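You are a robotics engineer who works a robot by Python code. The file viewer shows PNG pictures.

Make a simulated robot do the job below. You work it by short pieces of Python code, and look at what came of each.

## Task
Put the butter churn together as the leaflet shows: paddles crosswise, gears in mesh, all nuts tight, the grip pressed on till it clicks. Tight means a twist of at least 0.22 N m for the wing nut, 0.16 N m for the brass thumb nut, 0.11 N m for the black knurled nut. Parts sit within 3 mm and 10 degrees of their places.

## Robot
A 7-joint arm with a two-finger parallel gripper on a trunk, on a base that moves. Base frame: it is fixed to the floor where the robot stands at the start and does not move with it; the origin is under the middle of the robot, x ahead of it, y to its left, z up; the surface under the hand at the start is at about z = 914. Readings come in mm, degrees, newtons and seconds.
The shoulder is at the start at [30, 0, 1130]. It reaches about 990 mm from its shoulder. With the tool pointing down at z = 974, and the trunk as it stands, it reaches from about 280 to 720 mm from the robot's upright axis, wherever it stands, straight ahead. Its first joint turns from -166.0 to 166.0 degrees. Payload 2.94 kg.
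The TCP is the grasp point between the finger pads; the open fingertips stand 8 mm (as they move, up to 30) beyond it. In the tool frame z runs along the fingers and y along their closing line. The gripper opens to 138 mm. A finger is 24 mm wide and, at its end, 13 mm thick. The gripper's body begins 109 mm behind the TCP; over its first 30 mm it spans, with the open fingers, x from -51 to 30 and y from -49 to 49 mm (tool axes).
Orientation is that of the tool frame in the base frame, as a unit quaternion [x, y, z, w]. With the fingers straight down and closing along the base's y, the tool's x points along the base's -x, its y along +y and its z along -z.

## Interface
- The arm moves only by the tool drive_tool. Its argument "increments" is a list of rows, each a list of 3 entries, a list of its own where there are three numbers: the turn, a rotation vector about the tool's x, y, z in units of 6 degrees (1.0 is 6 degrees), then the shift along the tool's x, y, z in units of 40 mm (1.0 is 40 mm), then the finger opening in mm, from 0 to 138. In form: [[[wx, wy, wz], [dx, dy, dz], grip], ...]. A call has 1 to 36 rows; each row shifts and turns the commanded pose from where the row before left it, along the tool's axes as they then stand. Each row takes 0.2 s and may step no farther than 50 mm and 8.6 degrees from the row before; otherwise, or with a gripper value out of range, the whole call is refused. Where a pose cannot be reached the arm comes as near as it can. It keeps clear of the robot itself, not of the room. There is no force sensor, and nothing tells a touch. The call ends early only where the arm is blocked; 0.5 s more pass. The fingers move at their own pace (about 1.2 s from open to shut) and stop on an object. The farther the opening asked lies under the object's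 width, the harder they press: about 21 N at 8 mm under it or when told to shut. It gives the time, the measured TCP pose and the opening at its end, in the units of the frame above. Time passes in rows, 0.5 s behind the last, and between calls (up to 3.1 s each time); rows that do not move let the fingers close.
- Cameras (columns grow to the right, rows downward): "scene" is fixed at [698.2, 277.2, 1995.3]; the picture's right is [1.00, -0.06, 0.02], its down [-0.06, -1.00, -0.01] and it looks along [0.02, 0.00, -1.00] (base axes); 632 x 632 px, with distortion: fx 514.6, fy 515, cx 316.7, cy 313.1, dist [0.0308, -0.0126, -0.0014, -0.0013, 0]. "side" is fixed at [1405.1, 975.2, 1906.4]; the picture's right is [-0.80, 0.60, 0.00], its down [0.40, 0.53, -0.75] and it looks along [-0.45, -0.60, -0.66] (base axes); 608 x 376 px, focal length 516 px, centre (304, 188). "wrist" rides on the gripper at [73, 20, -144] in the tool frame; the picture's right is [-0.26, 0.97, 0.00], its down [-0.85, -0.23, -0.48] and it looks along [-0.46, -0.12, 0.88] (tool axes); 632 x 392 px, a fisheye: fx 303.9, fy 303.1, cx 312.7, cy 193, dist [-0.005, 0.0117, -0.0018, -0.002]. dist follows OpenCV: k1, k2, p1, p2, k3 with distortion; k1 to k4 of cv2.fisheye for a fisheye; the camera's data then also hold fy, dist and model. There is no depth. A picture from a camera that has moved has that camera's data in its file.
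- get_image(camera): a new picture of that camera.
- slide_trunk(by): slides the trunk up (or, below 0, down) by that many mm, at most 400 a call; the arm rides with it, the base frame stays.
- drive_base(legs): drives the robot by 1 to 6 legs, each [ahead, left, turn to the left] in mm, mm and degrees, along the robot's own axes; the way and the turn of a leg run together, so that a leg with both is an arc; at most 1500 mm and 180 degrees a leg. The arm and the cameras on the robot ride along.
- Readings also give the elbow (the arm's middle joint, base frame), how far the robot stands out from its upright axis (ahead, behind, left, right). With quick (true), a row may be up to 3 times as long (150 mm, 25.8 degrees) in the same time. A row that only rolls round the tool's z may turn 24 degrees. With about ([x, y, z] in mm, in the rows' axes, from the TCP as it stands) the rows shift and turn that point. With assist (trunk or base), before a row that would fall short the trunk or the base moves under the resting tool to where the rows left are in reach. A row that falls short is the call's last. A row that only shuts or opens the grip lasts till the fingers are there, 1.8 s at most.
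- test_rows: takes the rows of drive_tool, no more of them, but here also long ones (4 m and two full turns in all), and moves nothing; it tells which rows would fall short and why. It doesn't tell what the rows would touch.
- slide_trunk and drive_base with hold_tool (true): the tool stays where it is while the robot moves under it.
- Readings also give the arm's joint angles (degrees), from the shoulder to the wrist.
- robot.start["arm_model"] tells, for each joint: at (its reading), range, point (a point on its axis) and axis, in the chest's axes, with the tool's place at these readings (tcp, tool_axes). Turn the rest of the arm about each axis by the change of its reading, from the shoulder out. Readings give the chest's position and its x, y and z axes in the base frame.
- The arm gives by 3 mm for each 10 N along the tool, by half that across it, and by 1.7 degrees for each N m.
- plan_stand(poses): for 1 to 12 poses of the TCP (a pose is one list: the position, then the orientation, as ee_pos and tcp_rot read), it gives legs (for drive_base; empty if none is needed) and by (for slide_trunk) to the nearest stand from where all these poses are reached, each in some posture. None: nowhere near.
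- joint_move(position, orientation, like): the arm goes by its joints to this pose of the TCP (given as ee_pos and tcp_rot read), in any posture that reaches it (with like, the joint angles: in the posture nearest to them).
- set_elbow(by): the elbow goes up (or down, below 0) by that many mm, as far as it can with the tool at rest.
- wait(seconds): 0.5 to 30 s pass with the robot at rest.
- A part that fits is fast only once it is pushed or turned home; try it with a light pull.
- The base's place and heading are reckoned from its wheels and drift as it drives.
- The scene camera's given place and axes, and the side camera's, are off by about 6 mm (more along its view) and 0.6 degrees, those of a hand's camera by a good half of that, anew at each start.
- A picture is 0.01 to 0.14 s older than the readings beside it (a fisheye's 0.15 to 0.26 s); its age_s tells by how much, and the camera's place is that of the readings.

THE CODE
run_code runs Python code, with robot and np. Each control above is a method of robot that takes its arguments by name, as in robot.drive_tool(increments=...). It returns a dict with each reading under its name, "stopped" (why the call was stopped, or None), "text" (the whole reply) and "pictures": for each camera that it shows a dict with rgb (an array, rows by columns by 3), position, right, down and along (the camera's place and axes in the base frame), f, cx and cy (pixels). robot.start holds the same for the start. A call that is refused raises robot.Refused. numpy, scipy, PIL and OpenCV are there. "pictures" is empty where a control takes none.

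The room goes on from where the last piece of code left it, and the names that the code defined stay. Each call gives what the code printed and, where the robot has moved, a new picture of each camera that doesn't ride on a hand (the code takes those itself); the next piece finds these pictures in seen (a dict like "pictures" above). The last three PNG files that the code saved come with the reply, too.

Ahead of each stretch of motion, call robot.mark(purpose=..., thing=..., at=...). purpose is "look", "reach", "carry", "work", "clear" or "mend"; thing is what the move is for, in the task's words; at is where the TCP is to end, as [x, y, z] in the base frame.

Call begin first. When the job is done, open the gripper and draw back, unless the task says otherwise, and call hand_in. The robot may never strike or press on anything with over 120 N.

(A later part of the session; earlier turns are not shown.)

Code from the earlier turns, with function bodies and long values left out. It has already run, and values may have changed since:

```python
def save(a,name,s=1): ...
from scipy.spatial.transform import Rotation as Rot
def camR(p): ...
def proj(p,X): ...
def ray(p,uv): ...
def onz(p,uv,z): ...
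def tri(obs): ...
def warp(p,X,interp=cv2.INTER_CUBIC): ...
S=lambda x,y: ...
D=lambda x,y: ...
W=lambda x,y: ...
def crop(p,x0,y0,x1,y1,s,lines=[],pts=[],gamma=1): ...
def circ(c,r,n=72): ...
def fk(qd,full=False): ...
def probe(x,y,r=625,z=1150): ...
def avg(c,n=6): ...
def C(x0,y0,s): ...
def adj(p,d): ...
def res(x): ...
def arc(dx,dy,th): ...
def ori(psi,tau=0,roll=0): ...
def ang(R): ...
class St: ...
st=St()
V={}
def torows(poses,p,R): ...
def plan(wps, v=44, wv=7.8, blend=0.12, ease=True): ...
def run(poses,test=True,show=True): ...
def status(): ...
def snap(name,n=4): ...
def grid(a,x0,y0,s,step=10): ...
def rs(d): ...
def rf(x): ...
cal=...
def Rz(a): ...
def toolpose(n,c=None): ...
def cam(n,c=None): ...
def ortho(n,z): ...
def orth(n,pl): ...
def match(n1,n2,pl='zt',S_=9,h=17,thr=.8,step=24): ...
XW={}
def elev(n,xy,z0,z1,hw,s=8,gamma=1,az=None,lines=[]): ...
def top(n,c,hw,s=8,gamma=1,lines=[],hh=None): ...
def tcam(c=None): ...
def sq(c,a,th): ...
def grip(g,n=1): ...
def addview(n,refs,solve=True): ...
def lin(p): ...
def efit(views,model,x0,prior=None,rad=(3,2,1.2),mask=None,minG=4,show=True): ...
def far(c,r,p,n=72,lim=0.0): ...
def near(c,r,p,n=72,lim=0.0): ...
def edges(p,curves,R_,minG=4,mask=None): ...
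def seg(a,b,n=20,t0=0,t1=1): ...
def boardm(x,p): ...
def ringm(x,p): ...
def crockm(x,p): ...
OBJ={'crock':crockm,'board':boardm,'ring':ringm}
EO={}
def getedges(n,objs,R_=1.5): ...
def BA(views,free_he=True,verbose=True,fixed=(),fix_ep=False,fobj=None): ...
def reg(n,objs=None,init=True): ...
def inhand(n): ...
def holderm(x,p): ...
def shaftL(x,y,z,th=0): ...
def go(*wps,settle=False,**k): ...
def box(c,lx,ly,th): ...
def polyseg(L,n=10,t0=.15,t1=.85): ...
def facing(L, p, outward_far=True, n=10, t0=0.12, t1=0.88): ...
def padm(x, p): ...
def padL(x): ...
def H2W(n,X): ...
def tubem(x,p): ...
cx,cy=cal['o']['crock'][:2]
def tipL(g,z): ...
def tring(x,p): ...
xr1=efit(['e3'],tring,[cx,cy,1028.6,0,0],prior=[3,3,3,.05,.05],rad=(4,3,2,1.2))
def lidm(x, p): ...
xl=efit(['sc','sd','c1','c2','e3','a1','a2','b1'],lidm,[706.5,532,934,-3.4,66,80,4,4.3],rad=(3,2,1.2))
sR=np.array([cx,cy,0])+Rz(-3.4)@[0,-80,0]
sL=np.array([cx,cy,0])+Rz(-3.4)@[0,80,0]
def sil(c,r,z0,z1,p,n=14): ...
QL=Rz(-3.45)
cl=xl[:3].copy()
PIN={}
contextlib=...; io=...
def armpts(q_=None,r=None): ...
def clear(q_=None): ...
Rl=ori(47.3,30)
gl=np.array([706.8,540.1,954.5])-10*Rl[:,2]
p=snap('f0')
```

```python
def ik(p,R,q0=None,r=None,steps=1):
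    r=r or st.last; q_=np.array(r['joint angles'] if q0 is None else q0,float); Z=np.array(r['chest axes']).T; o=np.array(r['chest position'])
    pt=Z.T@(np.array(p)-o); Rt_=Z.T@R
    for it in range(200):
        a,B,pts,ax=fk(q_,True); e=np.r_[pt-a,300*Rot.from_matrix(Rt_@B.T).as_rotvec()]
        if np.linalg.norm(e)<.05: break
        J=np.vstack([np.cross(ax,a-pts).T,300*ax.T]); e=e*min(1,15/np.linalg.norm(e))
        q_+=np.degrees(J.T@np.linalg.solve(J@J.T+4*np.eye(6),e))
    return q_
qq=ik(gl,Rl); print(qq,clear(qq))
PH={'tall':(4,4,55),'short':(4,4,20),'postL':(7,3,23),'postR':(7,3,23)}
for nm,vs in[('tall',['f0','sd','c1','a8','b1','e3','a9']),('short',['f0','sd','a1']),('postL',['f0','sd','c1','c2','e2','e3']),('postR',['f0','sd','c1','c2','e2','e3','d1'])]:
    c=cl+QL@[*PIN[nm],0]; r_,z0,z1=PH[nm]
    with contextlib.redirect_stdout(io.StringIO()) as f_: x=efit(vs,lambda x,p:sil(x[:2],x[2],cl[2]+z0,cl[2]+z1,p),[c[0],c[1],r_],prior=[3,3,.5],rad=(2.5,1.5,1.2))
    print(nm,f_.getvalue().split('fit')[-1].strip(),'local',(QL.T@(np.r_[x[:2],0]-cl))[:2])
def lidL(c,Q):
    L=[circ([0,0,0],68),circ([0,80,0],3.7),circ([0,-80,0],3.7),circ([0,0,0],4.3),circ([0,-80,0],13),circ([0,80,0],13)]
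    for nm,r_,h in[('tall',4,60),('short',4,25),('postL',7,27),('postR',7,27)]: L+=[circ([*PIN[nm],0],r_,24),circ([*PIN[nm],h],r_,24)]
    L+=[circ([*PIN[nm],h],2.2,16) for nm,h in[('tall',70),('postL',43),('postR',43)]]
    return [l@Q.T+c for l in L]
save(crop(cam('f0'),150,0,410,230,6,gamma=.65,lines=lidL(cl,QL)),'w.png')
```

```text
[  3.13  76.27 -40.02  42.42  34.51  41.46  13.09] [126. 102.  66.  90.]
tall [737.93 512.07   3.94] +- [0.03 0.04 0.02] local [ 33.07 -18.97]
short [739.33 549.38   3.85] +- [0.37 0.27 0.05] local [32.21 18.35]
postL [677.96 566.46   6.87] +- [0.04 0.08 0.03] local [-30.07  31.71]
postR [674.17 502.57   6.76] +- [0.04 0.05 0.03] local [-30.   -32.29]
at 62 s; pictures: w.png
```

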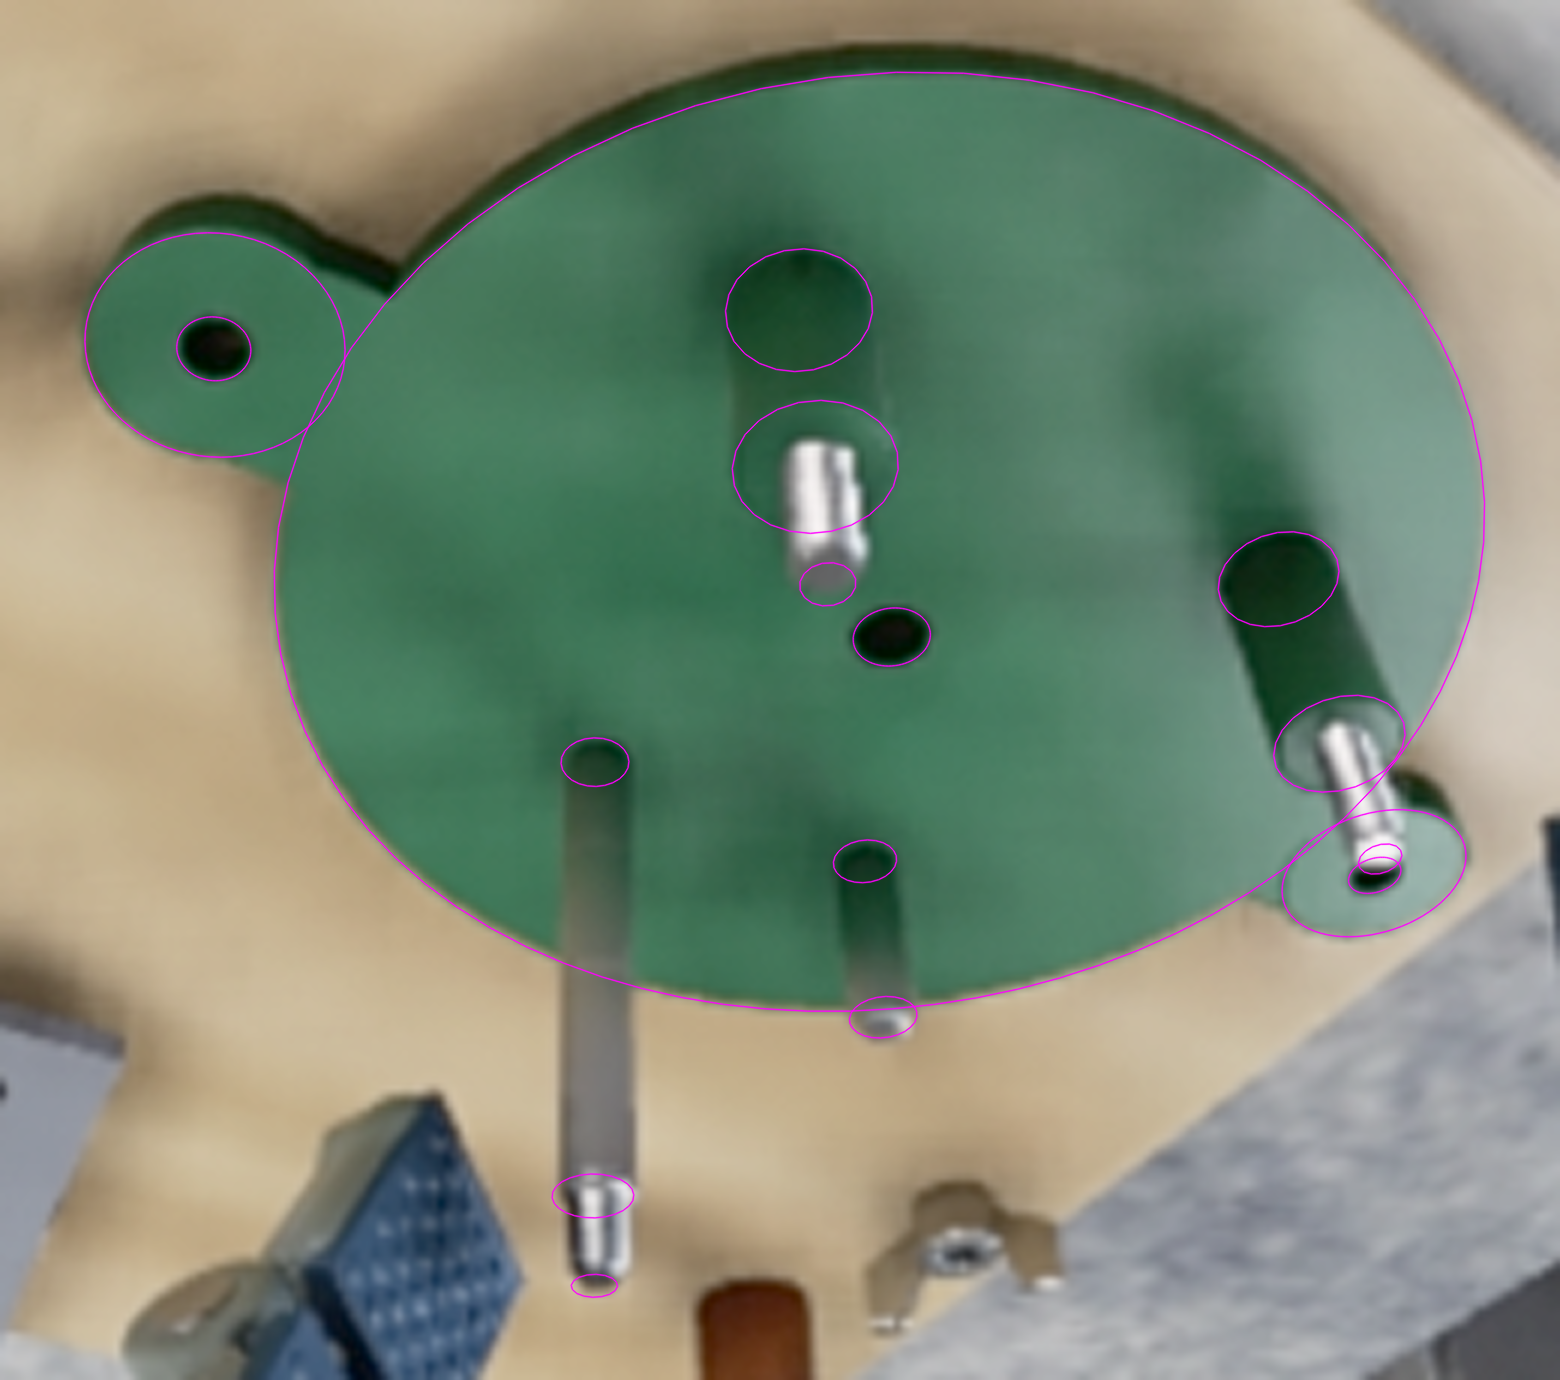

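```python
PIN['tall']=np.array([33.05,-18.8]); PIN['short']=np.array([32.2,18.5])
Rl=ori(48.0,30); gl=np.array([706.2,541.0,955])-10*Rl[:,2]
go((gl,Rl,110,16),settle=False)
grip(75)
print(clear())
p=snap('f1')
robot.mark(purpose='carry',thing='lid',at=[790,270,1066])
go((gl+[0,0,15],None,75,10),(gl+[0,-4,80],None,75,30),settle=True)
p=snap('f2')
def pose6(x): return np.array(x[:3]),Rot.from_euler('ZYX',x[3:6],degrees=True).as_matrix()
def lid6(x,p):
    c,Q=pose6(x); pl=dict(position=Q.T@(p['position']-c)); L,s=far(np.zeros(3),67.9,pl,160,-.25); s=s&(np.abs(L[:,0])>16)
    out=[(L,s),circ([0,-80,0],3.68,20),circ([0,80,0],3.68,20),circ([0,0,0],4.33,20)]
    for y in(80,-80):
        L,s=far(np.array([0,y,0.]),13,pl,48,-.2); out.append((L,s&(np.abs(L[:,1])>80)))
    L,s=near(np.array([0,0,-8.]),67.9,pl,160,.45); out.append((L,s&(np.abs(L[:,0])>20)))
    L,s=near(np.array([0,-80,-8.]),13,pl,48,.3); out.append((L,s&(np.abs(L[:,1])>80)))
    for nm in PH: r_,z0,z1=PH[nm]; out+=sil(PIN[nm],r_-.1,z0,z1,pl)
    return [(l[0]@Q.T+c,l[1]) if isinstance(l,tuple) else l@Q.T+c for l in out]
def guess(n):
    p=dict(V[n]); t_,R_=V[n]['cmd']; t=tcam(); p['position']=t_+R_@t['position']; p['right'],p['down'],p['along']=camR(t)@R_.T; return p
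x1=efit([guess('f1')],lid6,[*cl+[-.7,.7,0],-3.2,0,0],prior=[3,3,3,2,2,2],rad=(4,3,2,1.2))
x2=efit([guess('f2')],lid6,x1+[0,-4,80,0,0,0],prior=[3,3,3,2,2,2],rad=(5,4,3,2,1.2))
save(crop(guess('f2'),120,10,480,290,4,gamma=.65,lines=lidL(*pose6(x2))),'w.png')
```

```text
t 63.5 cmd [702.85 537.28 963.66] [48. 30.  0.] | meas-cmd [-0.75  0.82 -1.16] [-0.19  0.29 -0.41] gap 110.1 q [3.6, 76.6, -39.5, 41.2, 34.0, 42.1, 13.2] up 3.0
t 64.6 cmd [702.85 537.28 963.66] [48. 30.  0.] | meas-cmd [-0.85  0.02 -0.26] [-0.09  0.24  0.28] gap 91.6 q [3.7, 76.5, -39.2, 41.4, 34.0, 41.9, 12.5] up 3.0
[124. 101.  67.  91.]
f1 cam in cmd tool [  74.13   21.35 -143.88]
t 67.1 cmd [ 702.85  533.28 1043.66] [48. 30.  0.] | meas-cmd [-0.65  0.32 -1.46] [-0.17  0.24  0.11] gap 91.6 q [2.3, 69.8, -42.7, 43.1, 35.5, 48.0, 10.5] up 3.0
f2 cam in cmd tool [  72.91   20.32 -144.68]
  v0 c0 n59 med -0.08 mad 0.19;  v0 c1 n21 med -0.06 mad 0.18;  v0 c2 n18 med 0.00 mad 0.26;  v0 c3 n16 med 0.20 mad 0.20;  v0 c4 n13 med 0.48 mad 0.50;  v0 c5 n12 med 0.56 mad 0.56;  v0 c6 n42 med 0.06 mad 0.12;  v0 c7 n10 med 0.26 mad 0.26;  v0 c8 n4 med 0.12 mad 0.13;  v0 c9 n11 med -0.14 mad 0.32;  v0 c10 n14 med -0.05 mad 0.07;  v0 c11 n14 med 0.07 mad 0.19;  v0 c12 n14 med 0.09 mad 0.19;  v0 c14 n14 med -0.12 mad 0.25;  v0 c15 n10 med 0.94 mad 0.94;
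fit [705.63 533.98 934.58  -3.66   0.08  -0.02] +- [0.03 0.03 0.05 0.03 0.04 0.03]
  v0 c0 n56 med -0.06 mad 0.17;  v0 c1 n21 med 0.11 mad 0.14;  v0 c2 n15 med -0.06 mad 0.17;  v0 c3 n17 med 0.21 mad 0.32;  v0 c4 n14 med 0.11 mad 0.31;  v0 c5 n12 med 0.48 mad 0.48;  v0 c6 n42 med -0.05 mad 0.12;  v0 c7 n10 med 0.24 mad 0.24;  v0 c8 n6 med 0.07 mad 0.18;  v0 c9 n11 med 0.19 mad 0.30;  v0 c10 n14 med -0.06 mad 0.12;  v0 c11 n14 med 0.07 mad 0.18;  v0 c12 n14 med 0.08 mad 0.08;  v0 c13 n1 med -0.17 mad 0.17;  v0 c14 n12 med -0.15 mad 0.19;  v0 c15 n10 med 0.60 mad 0.60;
fit [ 705.73  530.04 1014.47   -3.59   -0.14    0.27] +- [0.03 0.03 0.05 0.03 0.05 0.03]
at 67 s; pictures: scene, side, w.png
```

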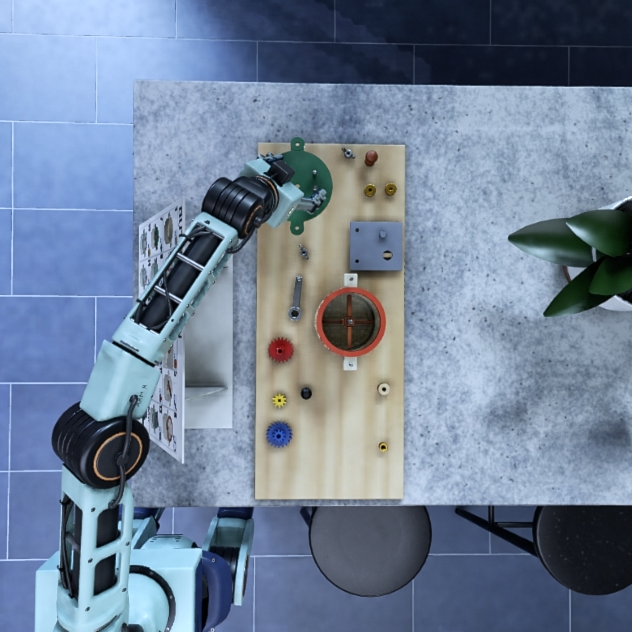

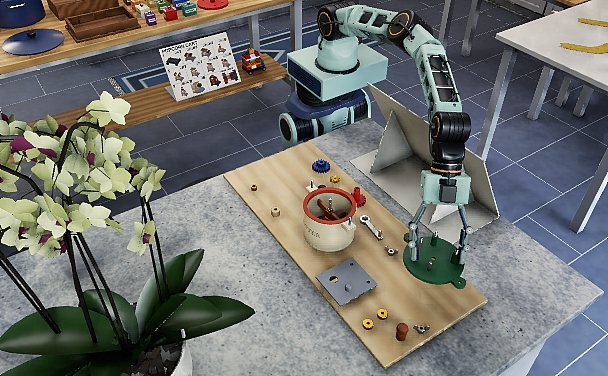

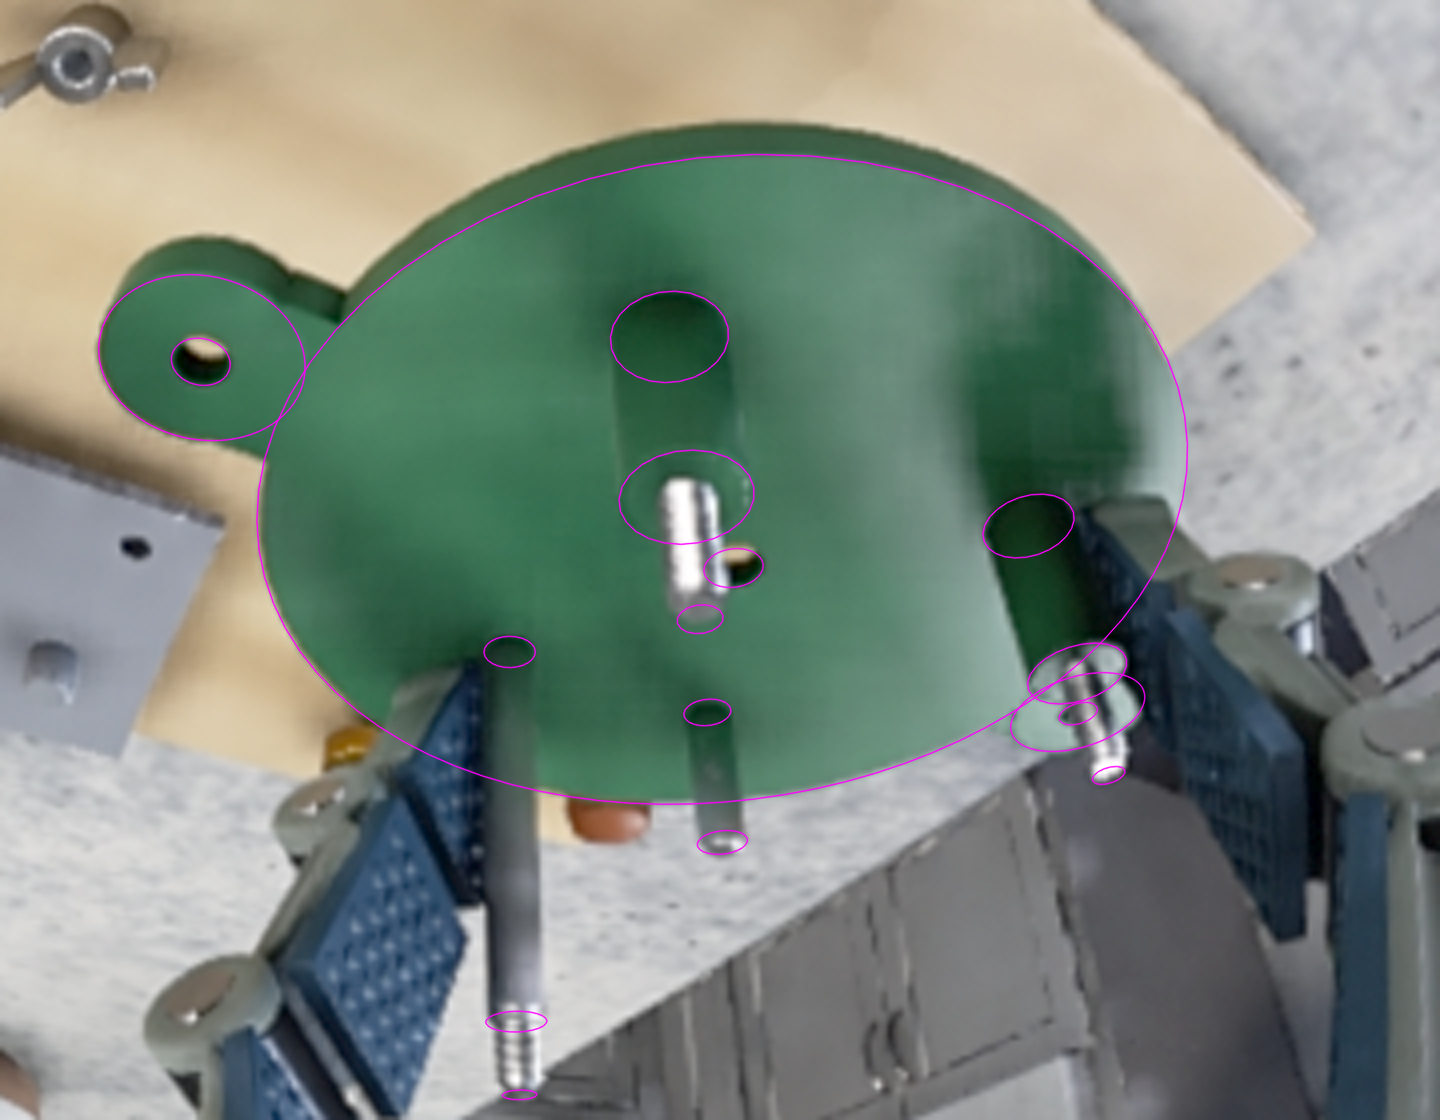

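```python
def frm(c,Q,pt=None,Rt_=None):
    # tool pose that brings the held part (now at c,Q with the tool at pt,Rt_) to a wanted pose
    pt=st.p.copy() if pt is None else pt; Rt_=st.R.copy() if Rt_ is None else Rt_
    return lambda c2,Q2:(np.array(c2,float)+Q2@Q.T@(pt-c),Q2@Q.T@Rt_)
F=frm(*pose6(x2)); QC=Rz(-3.42)
go(F([722,480,1072],QC),F([785,290,1078],QC),F([cx,cy,1074],QC)+(None,25),F([cx,cy,1063],QC)+(None,12),settle=True)
p=snap('f3')
def fixm(x,p):
    c=np.array([cx,cy,0.]); out=[]
    out+=sil(c+QC@[0,-80,0],3,1028,1047,p)+sil(c,65.8,930,1010,p,30)
    out+=facing(box(c+QC@[0,-79,1025.6],26,26.5,-3.42),p)[1:]
    out+=[far(np.array([862.2,123.3,940.6]),11.8,p,36,-.2),circ([862.2,123.3,940.6],4.5,20)]
    return out
OBJ['fix']=fixm; cal['o']['fix']=np.zeros(1)
reg('f3',['board'])
x3=efit(['f3'],lid6,[cx,cy,1063,-3.4,0,0],prior=[3,3,3,2,2,2],rad=(4,3,2,1.2))
L=[l[0] if isinstance(l,tuple) else l for l in fixm(0,cam('f3'))]+[l[0] for l in boardm(cal['o']['board'],cam('f3'))]+[circ([cx,cy,1029.2],65.7)]
save(crop(cam('f3'),0,0,632,392,2.8,gamma=.8,lines=L),'w.png')
```

```text
t 69.7 cmd [ 789.58  268.86 1092.18] [48.21 29.7  -0.06] | meas-cmd [-1.08  0.74  0.12] [0.15 0.2  0.02] gap 91.6 q [12.0, 32.8, -32.7, 101.2, 40.2, 24.7, -30.1] up 3.0
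f3 cam in cmd tool [  73.51   20.13 -145.36]
f3 {'sc': 117, 'a1': 67, 'a2': 48, 'a3': 28} f3 true-cmd [-1.6  -0.11 -0.08] [ 0.15  0.07 -0.06]
  v0 c0 n59 med -0.04 mad 0.16;  v0 c1 n21 med 0.06 mad 0.19;  v0 c2 n16 med 0.05 mad 0.24;  v0 c3 n17 med 0.22 mad 0.33;  v0 c4 n13 med 0.34 mad 0.47;  v0 c5 n12 med 0.46 mad 0.46;  v0 c6 n40 med 0.07 mad 0.17;  v0 c7 n10 med 0.19 mad 0.19;  v0 c8 n5 med 0.07 mad 0.07;  v0 c9 n14 med 0.01 mad 0.13;  v0 c10 n14 med -0.06 mad 0.18;  v0 c11 n14 med 0.01 mad 0.18;  v0 c12 n14 med 0.06 mad 0.19;  v0 c14 n14 med -0.06 mad 0.19;  v0 c15 n14 med 0.06 mad 0.19;
fit [ 790.73  265.45 1062.89   -3.48    0.07    0.15] +- [0.03 0.03 0.05 0.02 0.04 0.03]
at 70 s; pictures: scene, side, w.png
```

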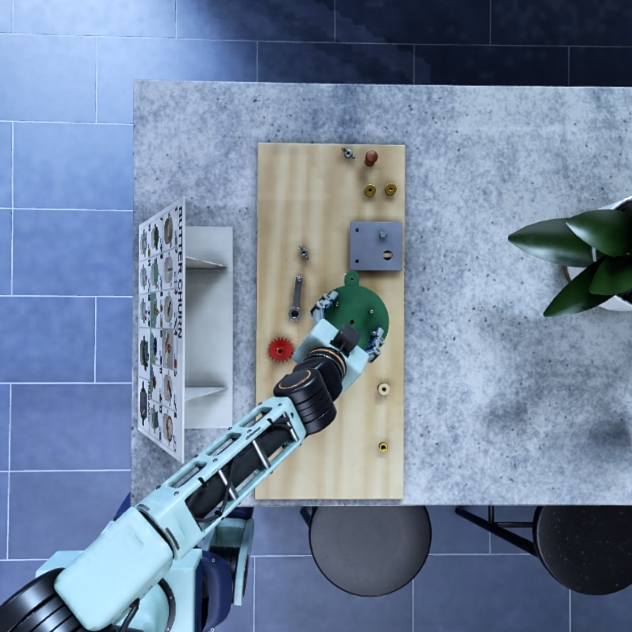

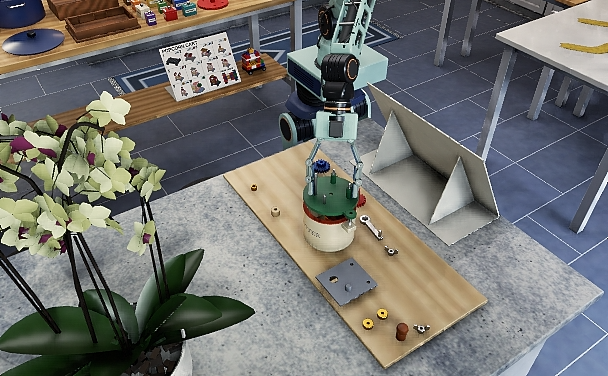

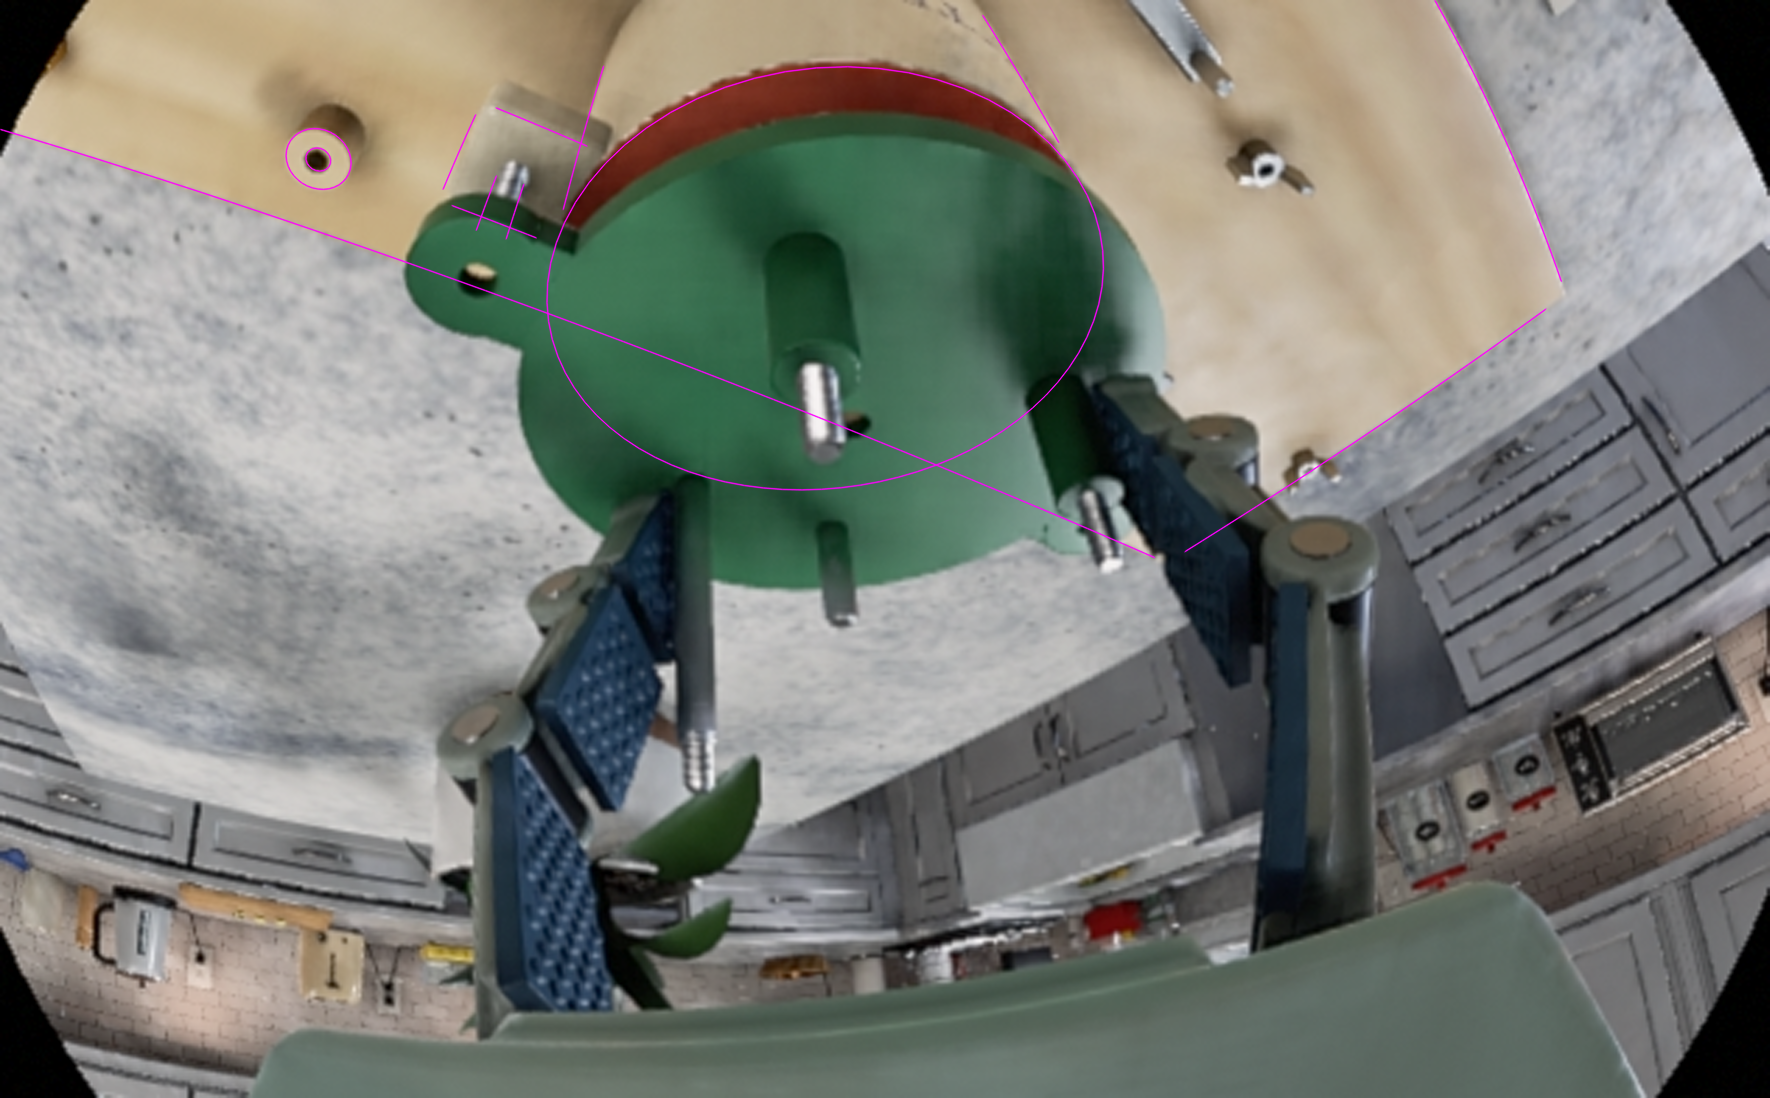

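```python
def crk(x,p):
    c=np.array([x[0],x[1],0.]); L,s=near(np.array([x[0]+.3,x[1]-.1,1029.2]),65.65,p,160,.55)
    return sil(c+QC@[0,-80,0],2.95,1027,1033,p)+sil(c,65.8,935,1005,p,30)
efit(['f3'],crk,[cx,cy],rad=(2,1.2))
V['sc1']=avg('scene',3); V['sd1']=avg('side',3)
efit(['sc1','sd1'],lambda x,p:lid6(np.r_[x,0,0],p)[:6],x3[:4],rad=(2,1.2))
save(np.hstack([crop(cam('f3'),140,20,240,120,8,gamma=.8,lines=crk([cx,cy],cam('f3'))+[circ(sR+[0,0,1025.6],3)]+[(l,(0,255,0)) for l in lidL(*pose6(x3))[:3]]),crop(cam('sd1'),295,180,375,260,10,lines=sil(sL,3,1026,1049.6,cam('sd1'))+[(l,(0,255,0)) for l in lidL(*pose6(x3))[:3]])]),'w.png')
```

```text
v0 c1 n14 med 0.13 mad 0.50;  v0 c2 n17 med -0.02 mad 0.14;  v0 c3 n29 med -0.04 mad 0.17;
fit [792.18 265.61] +- [0.06 0.07]
scene noise 1.118429811767052
side noise 1.0859958555704092
  v0 c0 n61 med -0.05 mad 0.08;  v0 c1 n9 med -0.91 mad 1.10;  v0 c2 n12 med -0.46 mad 0.46;  v0 c3 n21 med -0.19 mad 0.19;  v0 c4 n16 med 0.07 mad 0.15;  v0 c5 n4 med -0.64 mad 0.64;  v1 c0 n70 med -0.06 mad 0.19;  v1 c1 n17 med -0.57 mad 0.85;  v1 c2 n21 med 0.03 mad 0.18;  v1 c3 n19 med 0.06 mad 0.33;  v1 c4 n6 med 0.39 mad 0.39;  v1 c5 n13 med 0.05 mad 0.64;
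fit [ 791.03  265.08 1062.98   -3.62] +- [0.09 0.11 0.2  0.16]
at 70 s; pictures: w.png
```

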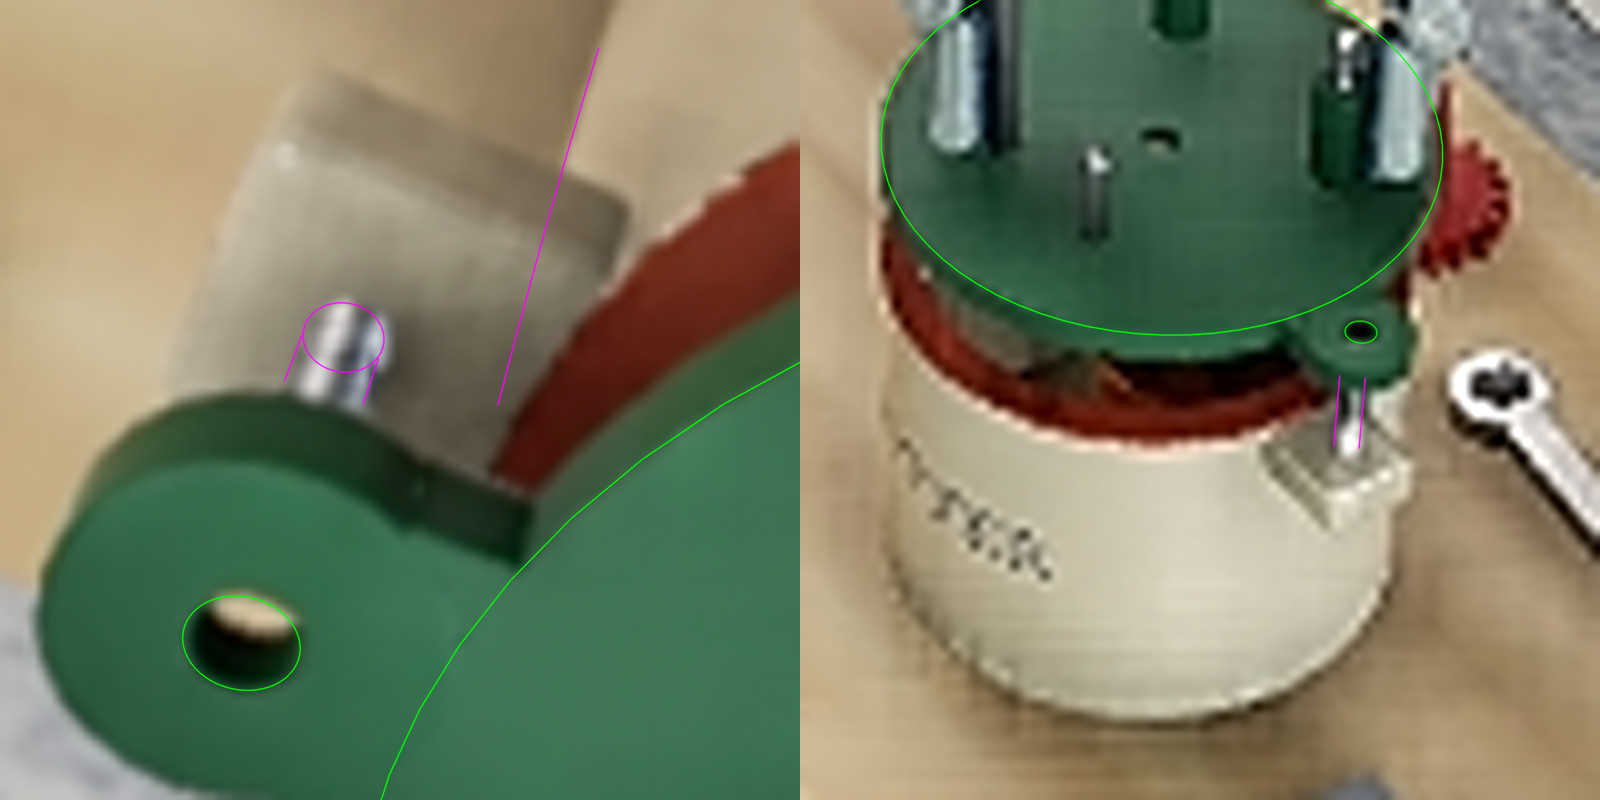

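```python
F=frm(*pose6(np.r_[x3[:3]+[.15,-.1,0],x3[3],0,0]))
go(F([cx,cy,1060],QC)+(None,3),F([cx,cy,1052],QC)+(None,3),F([cx,cy,1037],QC)+(None,5),settle=True)
p=snap('f4'); reg('f4',['board'])
x4=efit(['f4'],lid6,[cx,cy,1037.5,-3.4,0,0],prior=[3,3,3,2,2,2],rad=(4,3,2,1.2))
save(crop(cam('f4'),120,10,480,290,4,gamma=.7,lines=lidL(*pose6(x4))[:3]),'w.png')
```

```text
t 71.8 cmd [ 791.07  269.01 1066.29] [48.26 29.7  -0.06] | meas-cmd [-0.97  1.19  1.11] [ 0.08  0.08 -0.12] gap 91.6 q [14.8, 34.8, -29.1, 101.8, 42.6, 21.5, -32.8] up 3.0
f4 cam in cmd tool [  72.33   22.02 -145.25]
f4 {'sc': 109, 'a1': 59, 'a2': 47, 'a3': 30} f4 true-cmd [-1.16  0.28  0.49] [ 0.16  0.07 -0.13]
  v0 c0 n61 med -0.03 mad 0.16;  v0 c1 n14 med -0.58 mad 0.65;  v0 c2 n17 med 0.06 mad 0.28;  v0 c3 n12 med 0.52 mad 0.60;  v0 c4 n13 med 0.12 mad 0.60;  v0 c5 n12 med 0.41 mad 0.41;  v0 c6 n42 med 0.01 mad 0.33;  v0 c7 n10 med 0.07 mad 0.18;  v0 c8 n5 med -0.04 mad 0.05;  v0 c9 n14 med 0.07 mad 0.24;  v0 c10 n14 med 0.00 mad 0.13;  v0 c11 n14 med 0.06 mad 0.07;  v0 c12 n14 med 0.06 mad 0.19;  v0 c14 n14 med -0.23 mad 0.25;  v0 c15 n14 med 0.08 mad 0.19;
fit [ 792.6   265.92 1037.59   -3.48    0.07    0.18] +- [0.03 0.03 0.05 0.03 0.05 0.03]
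at 72 s; pictures: scene, side, w.png
```

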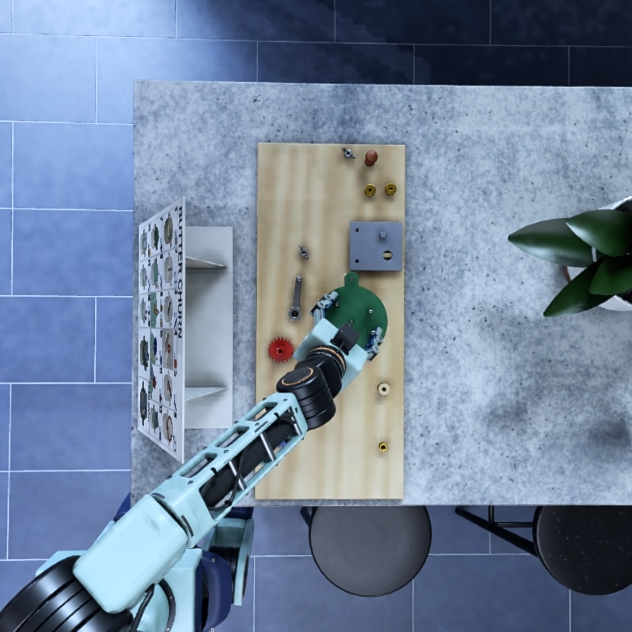

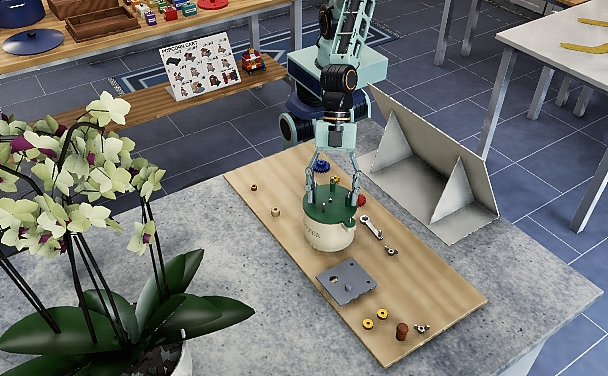

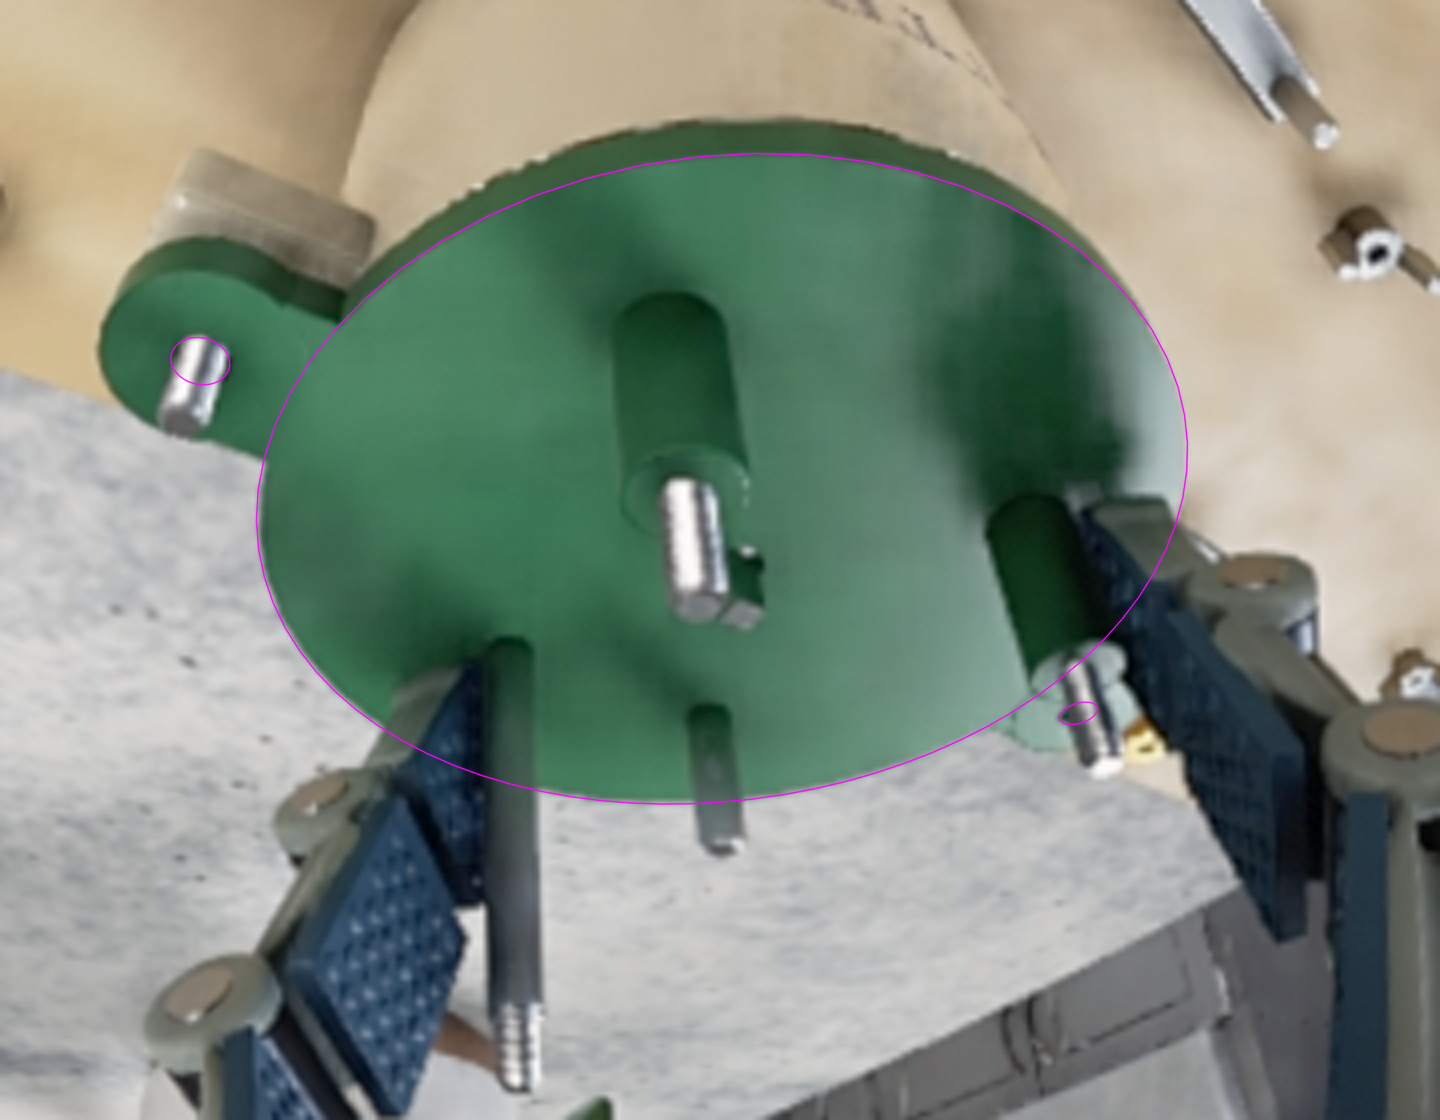

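```python
cal['o']['lid']=xl.copy(); reg('f2',['board'])
xw=efit(['f0','f2','f3','f4','b1','c1','d1'],lambda x,p:[circ(x[:3],x[3],24),far(x[:3],x[4],p,36,.3)],[712,412.5,937.5,3.3,7.8],rad=(3,2,1.2))
save(np.vstack([np.hstack([top(n,xw[:3],28,8,gamma=.8,lines=[circ(xw[:3],xw[3]),circ(xw[:3],xw[4])]) for n in ns]) for ns in(['f0','f2','f3','sc'],['b1','c1','d1','e3'])]),'w.png')
save(np.hstack([elev(n,xw[:2],910,965,26,11,az=a) for n,a in[('sd',-152),('f4',28+90-0),('f3',None)]]),'w2.png')
```

```text
f2 {'sc': 68, 'a1': 33, 'a2': 4, 'a3': 36} f2 true-cmd [-0.89  1.1  -1.13] [-0.14  0.22  0.09]
  v0 c0 n25 med 0.06 mad 0.07;  v0 c1 n15 med 0.04 mad 0.18;  v1 c0 n25 med -0.04 mad 0.32;  v1 c1 n15 med -0.06 mad 0.07;  v2 c0 n25 med 0.08 mad 0.30;  v2 c1 n14 med -0.18 mad 0.19;  v3 c0 n25 med 0.07 mad 0.30;  v3 c1 n14 med -0.12 mad 0.18;  v4 c0 n25 med 0.07 mad 0.18;  v4 c1 n8 med 0.13 mad 0.32;  v5 c0 n24 med -0.30 mad 0.30;  v5 c1 n14 med 0.07 mad 0.18;  v6 c0 n25 med -0.05 mad 0.20;  v6 c1 n13 med 0.20 mad 0.32;
fit [711.91 412.81 935.95   3.04   7.59] +- [0.05 0.04 0.08 0.03 0.05]
at 72 s; pictures: w.png, w2.png
```

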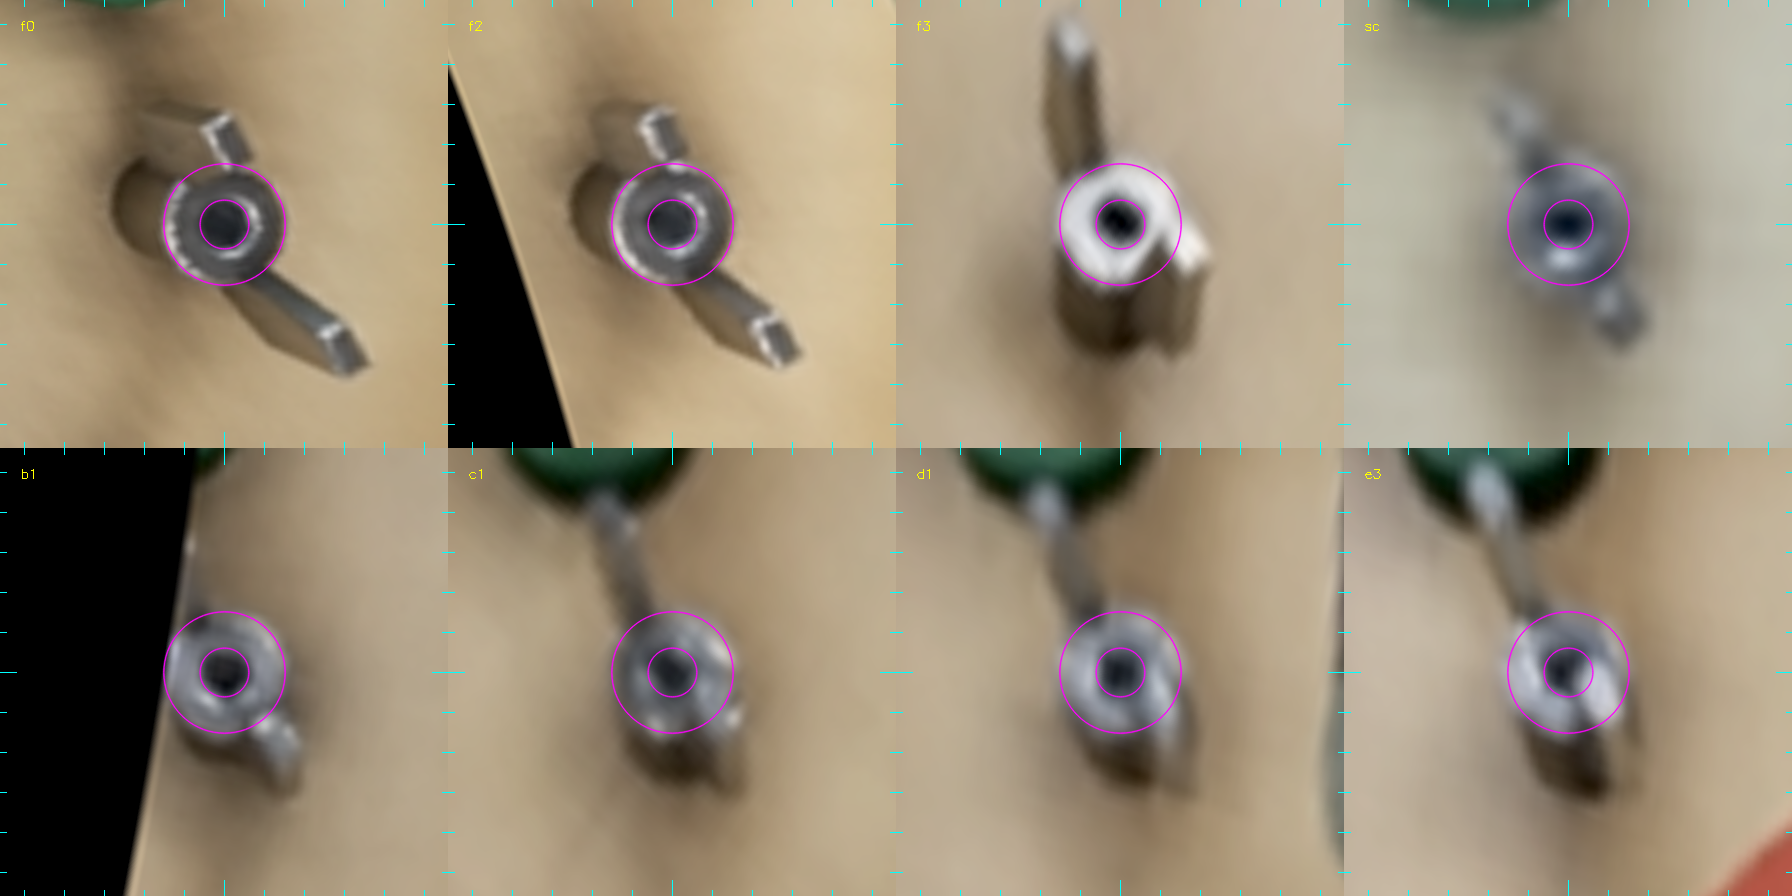

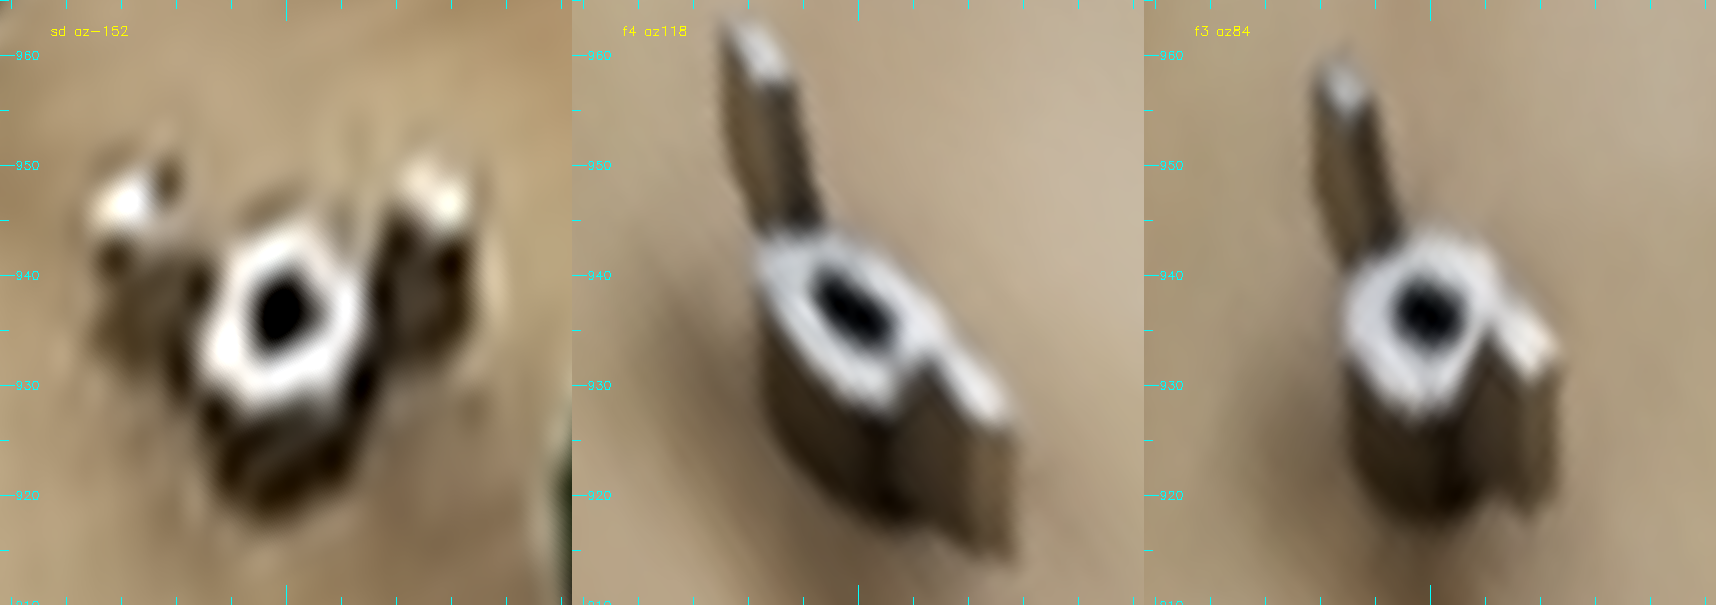

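```python
robot.mark(purpose='clear',thing='lid',at=[791,269,1135])
grip(110)
robot.mark(purpose='reach',thing='wing nut',at=[711.9,412.8,957])
go((st.p+[0,0,62],None,110),([770,295,1150],ori(62,22),60),([738,350,1135],ori(88,7),28),([715,398,1072],ori(110),28),([711.9,412.8,1010],ori(118),28),([711.9,412.8,980],None,28,25),settle=True)
print(clear(),clear(ik([711.9,412.8,957],ori(118))))
p=snap('g0'); reg('g0',['board'])
xw0=efit(['g0'],lambda x,p:[circ(x[:3],x[3],24),far(x[:3],x[4],p,36,-.7)],xw,prior=[3,3,.2,.2,.2],rad=(3,2,1.2))
save(p['rgb'],'w.png',2)
def wingL(c,th): 
    Q=Rz(th); return [circ(c,7.5),circ(c,3.1)]+[box(np.array(c)+Q@[s*14.2,0,11],5.6,3.6,th) for s in(1,-1)]
save(crop(cam('g0'),270,100,365,200,10,gamma=.8,lines=wingL(xw0[:3],118)),'w2.png')
```

```text
t 73.3 cmd [ 791.07  269.01 1066.29] [48.26 29.7  -0.06] | meas-cmd [-1.87  1.99  0.41] [ 0.08  0.08 -0.12] gap 110.2 q [14.9, 34.9, -28.9, 101.9, 42.7, 21.3, -33.0] up 3.0
t 76.9 cmd [711.9 412.8 980. ] [118.  -0.   0.] | meas-cmd [-2.2  4.4  5.5] [ 0.08  0.35 -0.26] gap 63.0 q [20.6, 76.2, -19.6, 24.9, 19.7, 80.3, -59.7] up 3.0
[ 99. 111. 141. 189.] [ 96. 106. 131. 189.]
g0 cam in cmd tool [  69.89   20.85 -148.9 ]
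g0 {'sc': 39, 'a1': 17, 'a2': 6, 'a3': 21} g0 true-cmd [-2.14  2.51  6.28] [ 0.17  0.15 -0.23]
  v0 c0 n2 med -0.18 mad 0.21;  v0 c1 n6 med -0.04 mad 0.17;
fit [710.59 412.63 935.95   2.99   7.55] +- [0.32 0.26 0.17 0.15 0.15]
at 77 s; pictures: scene, side, w.png, w2.png
```

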